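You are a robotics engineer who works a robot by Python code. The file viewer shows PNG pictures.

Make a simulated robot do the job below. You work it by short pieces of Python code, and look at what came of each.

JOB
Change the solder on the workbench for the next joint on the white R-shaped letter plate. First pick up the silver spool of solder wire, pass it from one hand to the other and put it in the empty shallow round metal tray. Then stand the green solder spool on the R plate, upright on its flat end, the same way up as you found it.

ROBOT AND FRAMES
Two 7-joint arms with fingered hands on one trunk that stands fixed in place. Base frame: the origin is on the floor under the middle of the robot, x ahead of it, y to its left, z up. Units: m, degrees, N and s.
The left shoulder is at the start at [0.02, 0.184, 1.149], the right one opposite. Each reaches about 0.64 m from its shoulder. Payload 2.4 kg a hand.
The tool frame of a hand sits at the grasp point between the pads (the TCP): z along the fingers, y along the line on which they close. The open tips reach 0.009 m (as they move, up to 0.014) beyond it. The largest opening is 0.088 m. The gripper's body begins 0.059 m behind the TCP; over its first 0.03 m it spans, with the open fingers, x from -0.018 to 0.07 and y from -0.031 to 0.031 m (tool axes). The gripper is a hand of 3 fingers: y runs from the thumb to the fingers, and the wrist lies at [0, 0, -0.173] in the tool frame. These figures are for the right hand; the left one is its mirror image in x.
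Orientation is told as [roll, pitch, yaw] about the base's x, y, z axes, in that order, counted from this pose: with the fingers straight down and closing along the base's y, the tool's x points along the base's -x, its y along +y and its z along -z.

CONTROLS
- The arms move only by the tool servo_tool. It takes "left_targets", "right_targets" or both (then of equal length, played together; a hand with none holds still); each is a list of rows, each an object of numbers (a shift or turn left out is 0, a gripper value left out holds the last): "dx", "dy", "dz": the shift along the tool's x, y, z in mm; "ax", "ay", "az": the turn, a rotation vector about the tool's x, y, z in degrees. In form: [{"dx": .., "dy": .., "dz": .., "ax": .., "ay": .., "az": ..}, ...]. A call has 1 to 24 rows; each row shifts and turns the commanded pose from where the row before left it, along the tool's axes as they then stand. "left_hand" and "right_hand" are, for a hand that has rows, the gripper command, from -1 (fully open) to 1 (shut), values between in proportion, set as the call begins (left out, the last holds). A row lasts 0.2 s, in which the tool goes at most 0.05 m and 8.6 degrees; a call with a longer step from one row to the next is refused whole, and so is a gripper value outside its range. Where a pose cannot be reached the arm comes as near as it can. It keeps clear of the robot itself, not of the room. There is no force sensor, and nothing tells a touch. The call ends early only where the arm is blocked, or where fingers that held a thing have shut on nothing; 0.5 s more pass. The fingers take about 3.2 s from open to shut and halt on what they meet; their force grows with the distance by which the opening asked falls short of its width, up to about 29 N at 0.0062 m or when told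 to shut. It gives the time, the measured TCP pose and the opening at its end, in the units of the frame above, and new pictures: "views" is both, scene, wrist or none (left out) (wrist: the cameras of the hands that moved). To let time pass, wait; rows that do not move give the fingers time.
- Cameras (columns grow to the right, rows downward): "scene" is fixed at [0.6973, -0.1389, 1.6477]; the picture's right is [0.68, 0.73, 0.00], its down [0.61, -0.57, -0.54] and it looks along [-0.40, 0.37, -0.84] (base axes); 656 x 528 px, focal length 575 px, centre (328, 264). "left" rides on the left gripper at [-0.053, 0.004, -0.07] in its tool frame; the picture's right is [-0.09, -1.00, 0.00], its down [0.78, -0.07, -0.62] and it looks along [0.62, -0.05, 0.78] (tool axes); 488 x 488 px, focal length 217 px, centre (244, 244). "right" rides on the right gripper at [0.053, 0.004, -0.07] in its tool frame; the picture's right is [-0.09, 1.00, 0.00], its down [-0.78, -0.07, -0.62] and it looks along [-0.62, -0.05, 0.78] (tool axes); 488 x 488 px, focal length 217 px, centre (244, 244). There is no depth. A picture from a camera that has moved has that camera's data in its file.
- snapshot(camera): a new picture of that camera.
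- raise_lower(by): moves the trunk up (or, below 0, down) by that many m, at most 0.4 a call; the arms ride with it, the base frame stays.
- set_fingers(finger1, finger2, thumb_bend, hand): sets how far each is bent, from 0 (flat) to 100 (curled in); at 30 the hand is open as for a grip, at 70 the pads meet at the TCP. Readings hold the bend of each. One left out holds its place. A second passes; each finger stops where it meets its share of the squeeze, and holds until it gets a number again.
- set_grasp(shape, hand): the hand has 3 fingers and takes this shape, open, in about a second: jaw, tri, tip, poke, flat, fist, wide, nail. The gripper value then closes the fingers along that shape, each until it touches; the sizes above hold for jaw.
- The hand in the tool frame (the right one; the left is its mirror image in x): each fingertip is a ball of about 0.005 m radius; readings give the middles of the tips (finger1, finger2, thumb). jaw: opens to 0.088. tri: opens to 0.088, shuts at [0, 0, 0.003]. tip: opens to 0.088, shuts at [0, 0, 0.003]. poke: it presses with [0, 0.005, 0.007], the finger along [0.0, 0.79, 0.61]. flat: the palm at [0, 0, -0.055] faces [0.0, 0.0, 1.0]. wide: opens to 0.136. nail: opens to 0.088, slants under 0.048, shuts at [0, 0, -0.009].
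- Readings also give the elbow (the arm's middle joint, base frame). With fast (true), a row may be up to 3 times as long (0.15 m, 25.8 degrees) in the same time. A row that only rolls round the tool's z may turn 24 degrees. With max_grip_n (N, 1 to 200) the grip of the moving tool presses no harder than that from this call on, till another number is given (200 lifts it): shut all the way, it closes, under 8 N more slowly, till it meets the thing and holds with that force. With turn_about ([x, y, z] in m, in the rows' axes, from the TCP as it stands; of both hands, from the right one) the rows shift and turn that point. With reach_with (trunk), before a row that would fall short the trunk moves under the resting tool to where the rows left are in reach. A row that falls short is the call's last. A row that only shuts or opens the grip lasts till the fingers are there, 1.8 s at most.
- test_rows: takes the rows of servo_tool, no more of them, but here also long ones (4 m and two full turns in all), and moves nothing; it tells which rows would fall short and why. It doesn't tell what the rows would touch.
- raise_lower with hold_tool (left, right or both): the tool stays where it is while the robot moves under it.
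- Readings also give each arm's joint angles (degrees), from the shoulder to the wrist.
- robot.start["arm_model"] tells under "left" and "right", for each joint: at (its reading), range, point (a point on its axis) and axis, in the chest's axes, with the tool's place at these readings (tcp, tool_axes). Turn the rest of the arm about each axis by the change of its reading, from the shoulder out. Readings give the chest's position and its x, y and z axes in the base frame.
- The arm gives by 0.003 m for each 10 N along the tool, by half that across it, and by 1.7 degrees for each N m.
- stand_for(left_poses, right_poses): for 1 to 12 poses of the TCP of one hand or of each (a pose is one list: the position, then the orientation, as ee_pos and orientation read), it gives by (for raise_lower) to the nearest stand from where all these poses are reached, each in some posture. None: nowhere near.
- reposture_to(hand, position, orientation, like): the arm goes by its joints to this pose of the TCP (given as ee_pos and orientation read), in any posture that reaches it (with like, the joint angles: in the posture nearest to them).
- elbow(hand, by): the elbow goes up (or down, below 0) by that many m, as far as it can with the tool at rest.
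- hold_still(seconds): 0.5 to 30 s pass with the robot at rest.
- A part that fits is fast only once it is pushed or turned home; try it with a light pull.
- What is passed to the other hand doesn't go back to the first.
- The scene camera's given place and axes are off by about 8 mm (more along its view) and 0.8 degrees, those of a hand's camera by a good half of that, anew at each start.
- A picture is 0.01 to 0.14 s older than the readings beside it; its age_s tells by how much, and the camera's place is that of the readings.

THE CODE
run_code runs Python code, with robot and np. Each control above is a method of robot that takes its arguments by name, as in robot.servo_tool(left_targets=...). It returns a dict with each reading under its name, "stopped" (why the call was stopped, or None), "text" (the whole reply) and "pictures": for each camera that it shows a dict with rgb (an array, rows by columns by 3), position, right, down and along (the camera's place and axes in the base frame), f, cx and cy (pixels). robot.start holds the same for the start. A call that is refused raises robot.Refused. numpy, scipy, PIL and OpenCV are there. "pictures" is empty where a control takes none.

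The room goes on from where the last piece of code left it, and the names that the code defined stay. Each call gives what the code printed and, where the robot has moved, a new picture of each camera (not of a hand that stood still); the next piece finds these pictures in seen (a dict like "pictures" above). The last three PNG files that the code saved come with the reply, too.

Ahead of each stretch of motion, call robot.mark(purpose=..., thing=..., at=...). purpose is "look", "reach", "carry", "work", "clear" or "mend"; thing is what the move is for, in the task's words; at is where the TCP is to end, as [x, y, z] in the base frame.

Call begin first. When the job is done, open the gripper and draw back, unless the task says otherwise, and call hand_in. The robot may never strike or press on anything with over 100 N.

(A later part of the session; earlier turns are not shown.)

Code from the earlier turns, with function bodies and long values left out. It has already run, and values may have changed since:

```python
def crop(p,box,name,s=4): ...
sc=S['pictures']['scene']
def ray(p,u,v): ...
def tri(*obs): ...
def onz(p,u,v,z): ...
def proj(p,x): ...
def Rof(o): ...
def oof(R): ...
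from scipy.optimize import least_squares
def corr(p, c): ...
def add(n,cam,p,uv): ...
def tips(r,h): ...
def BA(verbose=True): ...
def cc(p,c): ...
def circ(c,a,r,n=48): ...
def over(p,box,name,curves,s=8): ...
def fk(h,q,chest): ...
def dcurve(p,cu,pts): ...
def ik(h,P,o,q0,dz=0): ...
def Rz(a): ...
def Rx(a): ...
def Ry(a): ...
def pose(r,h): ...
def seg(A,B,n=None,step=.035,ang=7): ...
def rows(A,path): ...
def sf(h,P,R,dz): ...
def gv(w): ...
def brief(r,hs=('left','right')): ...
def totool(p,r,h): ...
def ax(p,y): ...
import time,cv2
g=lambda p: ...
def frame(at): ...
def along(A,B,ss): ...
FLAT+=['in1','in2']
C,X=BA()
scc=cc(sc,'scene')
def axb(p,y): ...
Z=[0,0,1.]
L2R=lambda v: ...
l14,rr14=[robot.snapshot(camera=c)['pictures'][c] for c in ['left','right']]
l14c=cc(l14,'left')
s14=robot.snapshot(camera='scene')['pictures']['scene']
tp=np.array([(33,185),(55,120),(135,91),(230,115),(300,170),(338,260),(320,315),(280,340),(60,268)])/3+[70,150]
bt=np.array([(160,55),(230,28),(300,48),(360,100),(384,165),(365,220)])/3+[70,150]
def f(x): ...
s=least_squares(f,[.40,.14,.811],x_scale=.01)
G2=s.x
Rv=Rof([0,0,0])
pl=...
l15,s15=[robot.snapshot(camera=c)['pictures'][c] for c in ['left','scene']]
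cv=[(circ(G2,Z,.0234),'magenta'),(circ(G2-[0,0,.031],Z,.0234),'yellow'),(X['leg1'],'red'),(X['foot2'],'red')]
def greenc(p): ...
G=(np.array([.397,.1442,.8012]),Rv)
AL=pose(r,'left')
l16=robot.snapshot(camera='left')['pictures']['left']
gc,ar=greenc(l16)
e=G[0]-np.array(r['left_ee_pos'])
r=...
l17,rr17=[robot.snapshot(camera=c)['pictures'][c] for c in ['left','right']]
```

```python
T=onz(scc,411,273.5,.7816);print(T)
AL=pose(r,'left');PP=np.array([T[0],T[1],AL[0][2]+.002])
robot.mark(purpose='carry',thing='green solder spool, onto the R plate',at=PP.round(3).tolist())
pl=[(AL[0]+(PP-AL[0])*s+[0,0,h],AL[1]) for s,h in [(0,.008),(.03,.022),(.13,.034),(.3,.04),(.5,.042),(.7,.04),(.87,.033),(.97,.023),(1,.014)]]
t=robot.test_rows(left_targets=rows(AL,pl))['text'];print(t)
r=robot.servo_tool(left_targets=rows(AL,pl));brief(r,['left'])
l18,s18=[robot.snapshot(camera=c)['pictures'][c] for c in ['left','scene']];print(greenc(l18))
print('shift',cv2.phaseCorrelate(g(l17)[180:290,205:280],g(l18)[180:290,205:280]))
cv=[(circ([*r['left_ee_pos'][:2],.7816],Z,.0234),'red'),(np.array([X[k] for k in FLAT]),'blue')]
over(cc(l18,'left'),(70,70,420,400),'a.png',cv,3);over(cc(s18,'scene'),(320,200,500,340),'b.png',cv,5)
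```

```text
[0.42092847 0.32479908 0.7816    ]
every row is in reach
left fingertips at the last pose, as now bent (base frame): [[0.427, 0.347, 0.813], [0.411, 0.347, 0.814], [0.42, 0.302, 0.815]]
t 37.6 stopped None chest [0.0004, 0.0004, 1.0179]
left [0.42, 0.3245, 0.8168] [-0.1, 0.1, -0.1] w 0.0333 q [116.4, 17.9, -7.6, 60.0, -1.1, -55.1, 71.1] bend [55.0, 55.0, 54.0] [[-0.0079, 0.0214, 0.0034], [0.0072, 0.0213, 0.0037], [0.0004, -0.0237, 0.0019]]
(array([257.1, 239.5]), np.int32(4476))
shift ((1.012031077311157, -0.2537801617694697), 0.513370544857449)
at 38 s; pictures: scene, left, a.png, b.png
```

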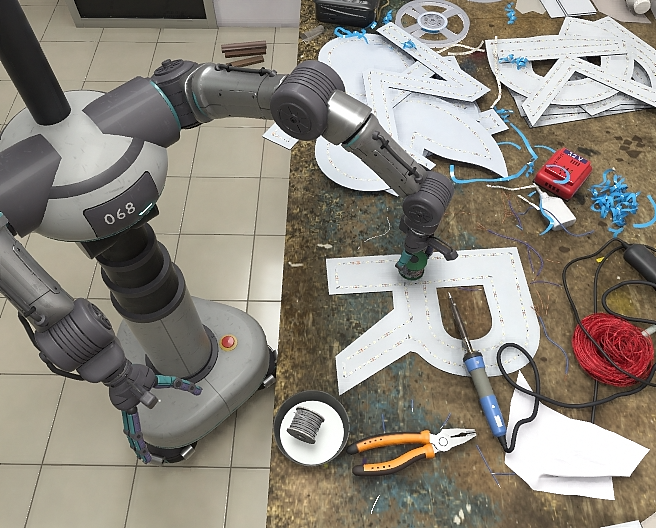

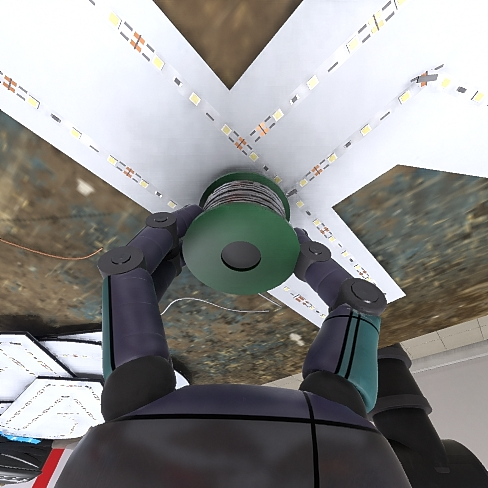

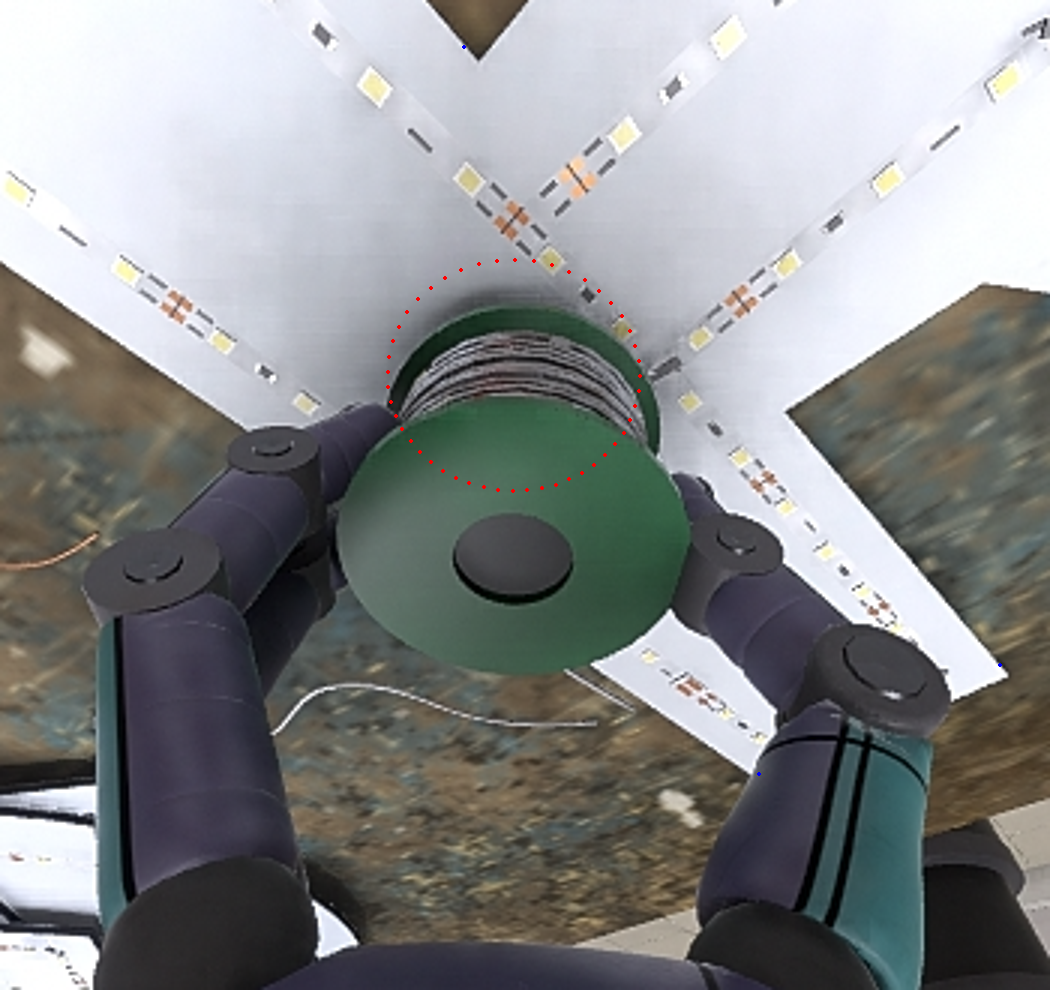

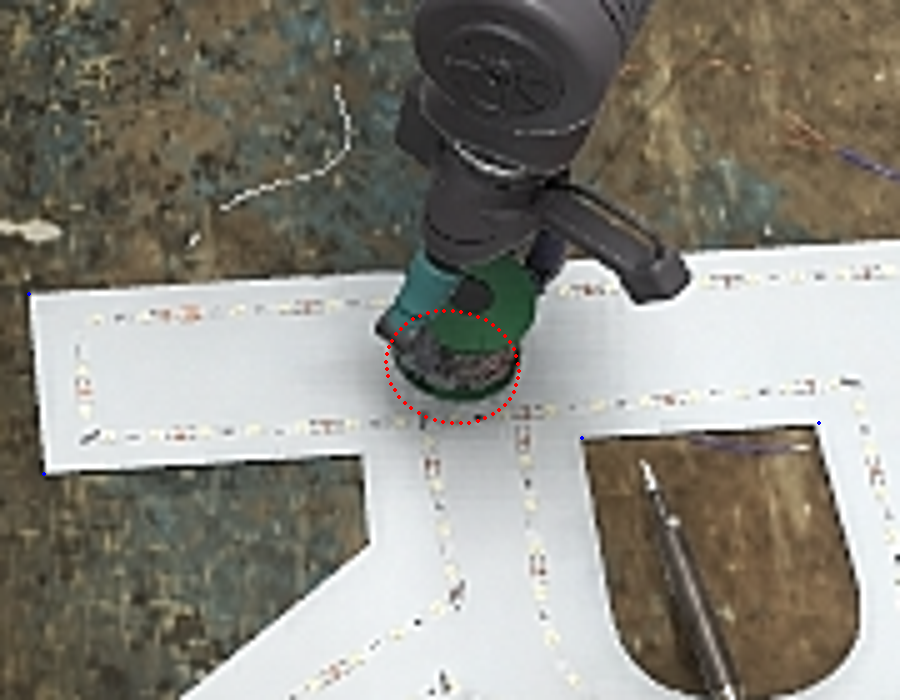

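```python
AL=pose(r,'left');B=(np.array([.4197,.3248,.8030]),AL[1])
r=robot.servo_tool(left_targets=rows(AL,along(AL,B,[.5,.85,1])));brief(r,['left'])
l19=robot.snapshot(camera='left')['pictures']['left']
print('shift',cv2.phaseCorrelate(g(l18)[180:290,205:280],g(l19)[180:290,205:280]))
PF=np.array([.29,.30,.94])
if not r['stopped'] and r['left_ee_pos'][2]<.8055:
    robot.mark(purpose='clear',thing='green solder spool, on the R plate',at=PF.tolist())
    r=robot.servo_tool(left_targets=[{}],left_hand=gv(.07));brief(r,['left'])
```

```text
t 38.5 stopped None chest [-0.0, 0.0001, 1.018]
left [0.4202, 0.3248, 0.8034] [0.0, 0.0, -0.1] w 0.0333 q [114.4, 18.1, -7.3, 59.5, -0.8, -53.6, 71.0] bend [55.0, 55.0, 54.0] [[-0.0079, 0.0214, 0.0034], [0.0081, 0.0204, 0.0035], [0.0004, -0.0237, 0.0019]]
shift ((0.31683804700502094, 0.6422643669306254), 0.882618925942315)
t 40.2 stopped None chest [0.0003, 0.0004, 1.0179]
left [0.4192, 0.3246, 0.8035] [-0.1, 0.1, -0.1] w 0.0696 q [114.0, 18.2, -7.2, 59.3, -0.8, -53.6, 70.8] bend [38.0, 38.0, 39.0] [[-0.0079, 0.0398, 0.0038], [0.0078, 0.0402, 0.0034], [-0.0001, -0.0404, 0.0028]]
at 40 s; pictures: scene, left
```

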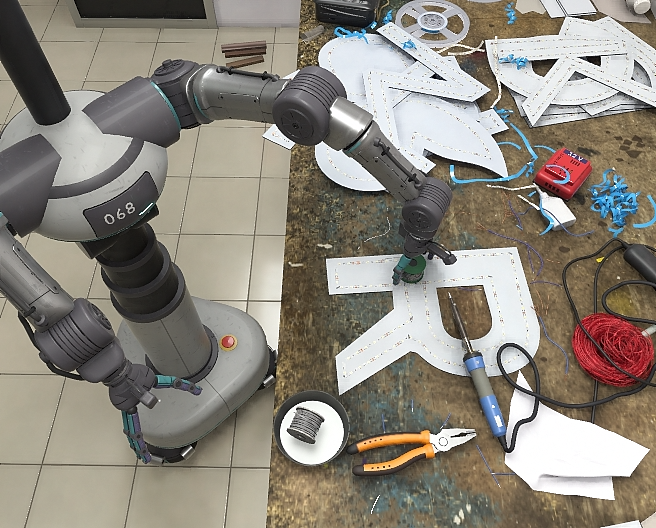

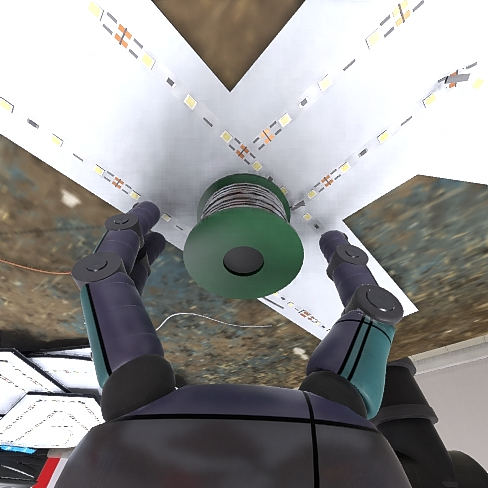

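```python
AL=pose(r,'left')
pl=[(AL[0]+np.array([(PF-AL[0])[0]*s,(PF-AL[0])[1]*s,h]),AL[1]) for s,h in [(0,.015),(0,.042),(.1,.072),(.3,.098),(.55,.117),(.8,.13),(1,.1365)]]
r=robot.servo_tool(left_targets=rows(AL,pl),left_hand=-1);brief(r)
time.sleep(2)
sE=robot.snapshot(camera='scene')['pictures']['scene']
crop(sE,(260,230,500,480),'a.png',4)
d=np.abs(cv2.GaussianBlur(sE['rgb'],(3,3),0).astype(int)-cv2.GaussianBlur(sc['rgb'],(3,3),0).astype(int)).clip(0,85)*3
crop(d.astype(np.uint8),(250,0,656,528),'b.png',2)
```

```text
t 42.1 stopped None chest [0.0004, -0.0005, 1.018]
left [0.2893, 0.3003, 0.938] [-0.1, 0.1, -0.1] w 0.0877 q [162.8, 12.4, -18.4, 109.4, -7.4, -50.6, 73.3] bend [30.0, 30.0, 30.0] [[-0.0079, 0.0482, 0.0047], [0.0079, 0.0504, 0.0034], [-0.0003, -0.0499, 0.0029]]
right [0.4017, -0.1397, 0.9282] [0.0, 32.1, -168.1] w 0.0876 q [154.6, -1.0, 5.4, 113.3, 14.5, -9.8, 69.3] bend [29.0, 30.0, 31.0] [[0.0077, 0.0505, 0.0044], [-0.0082, 0.0487, 0.004], [0.0004, -0.0504, 0.0023]]
at 42 s; pictures: scene, left, a.png, b.png
```

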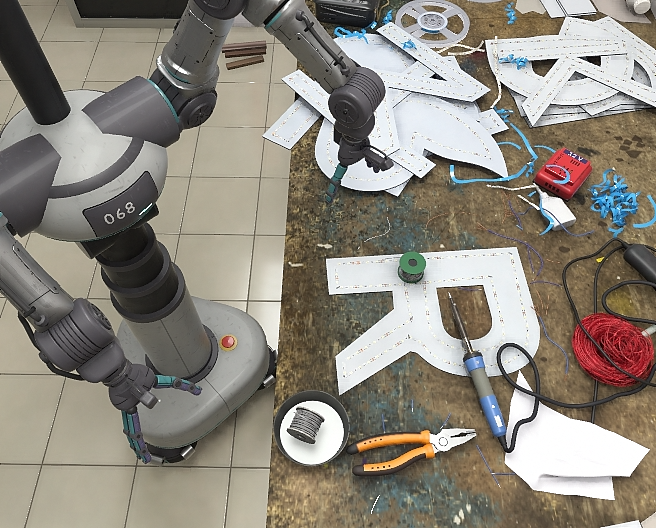

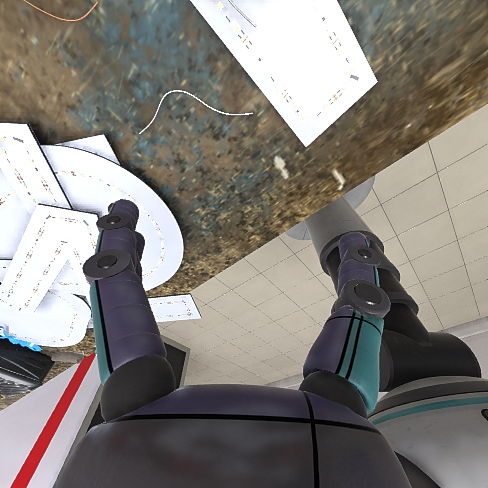

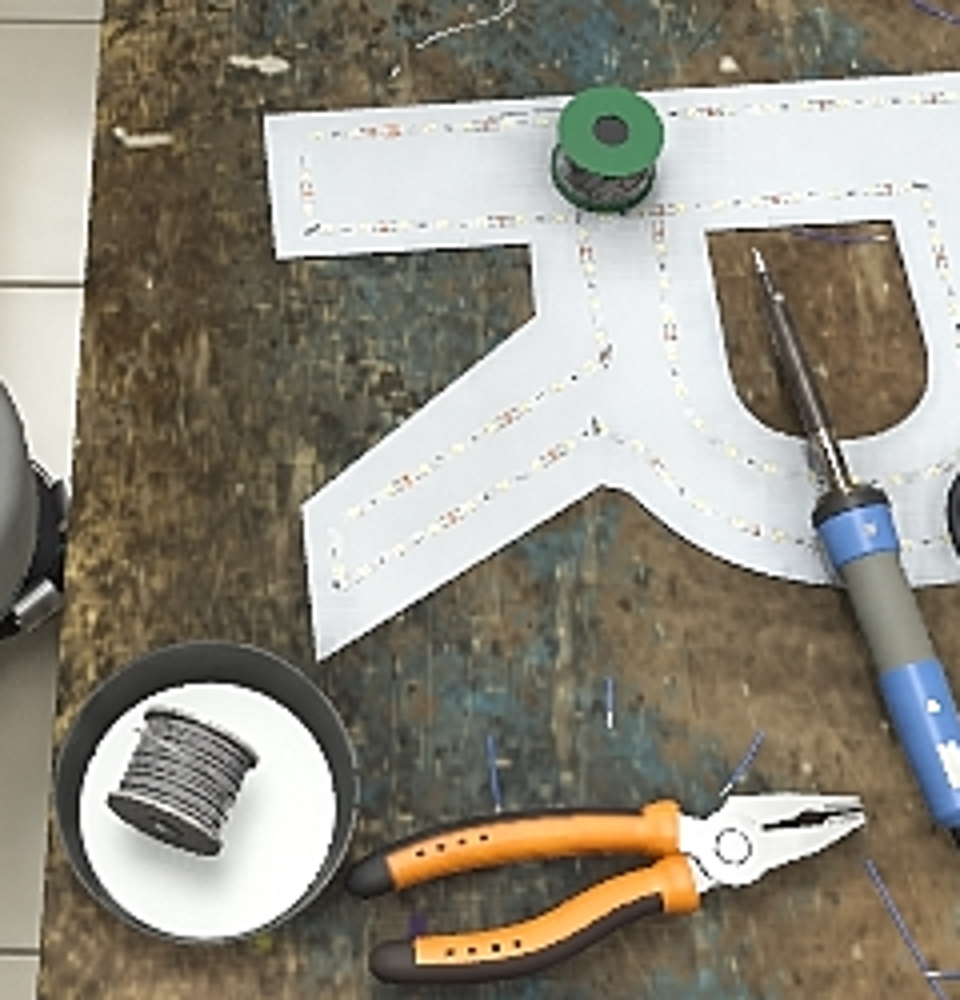

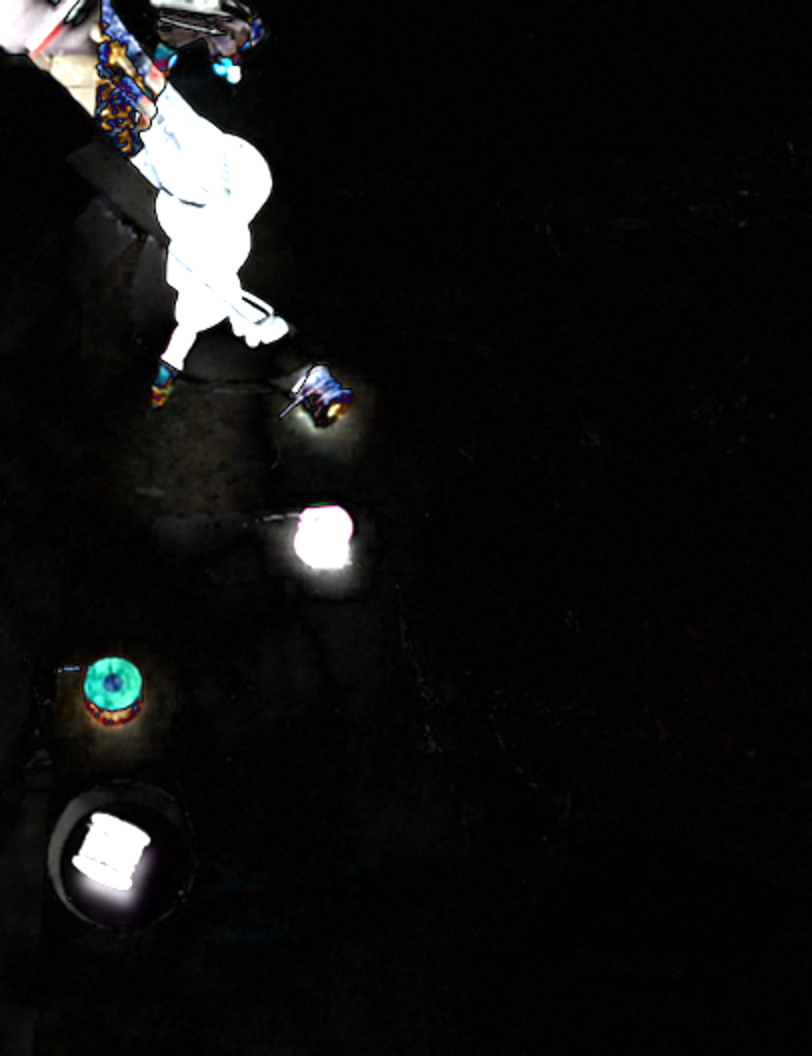

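Request:
hand_in()

```text
Handed in.
```

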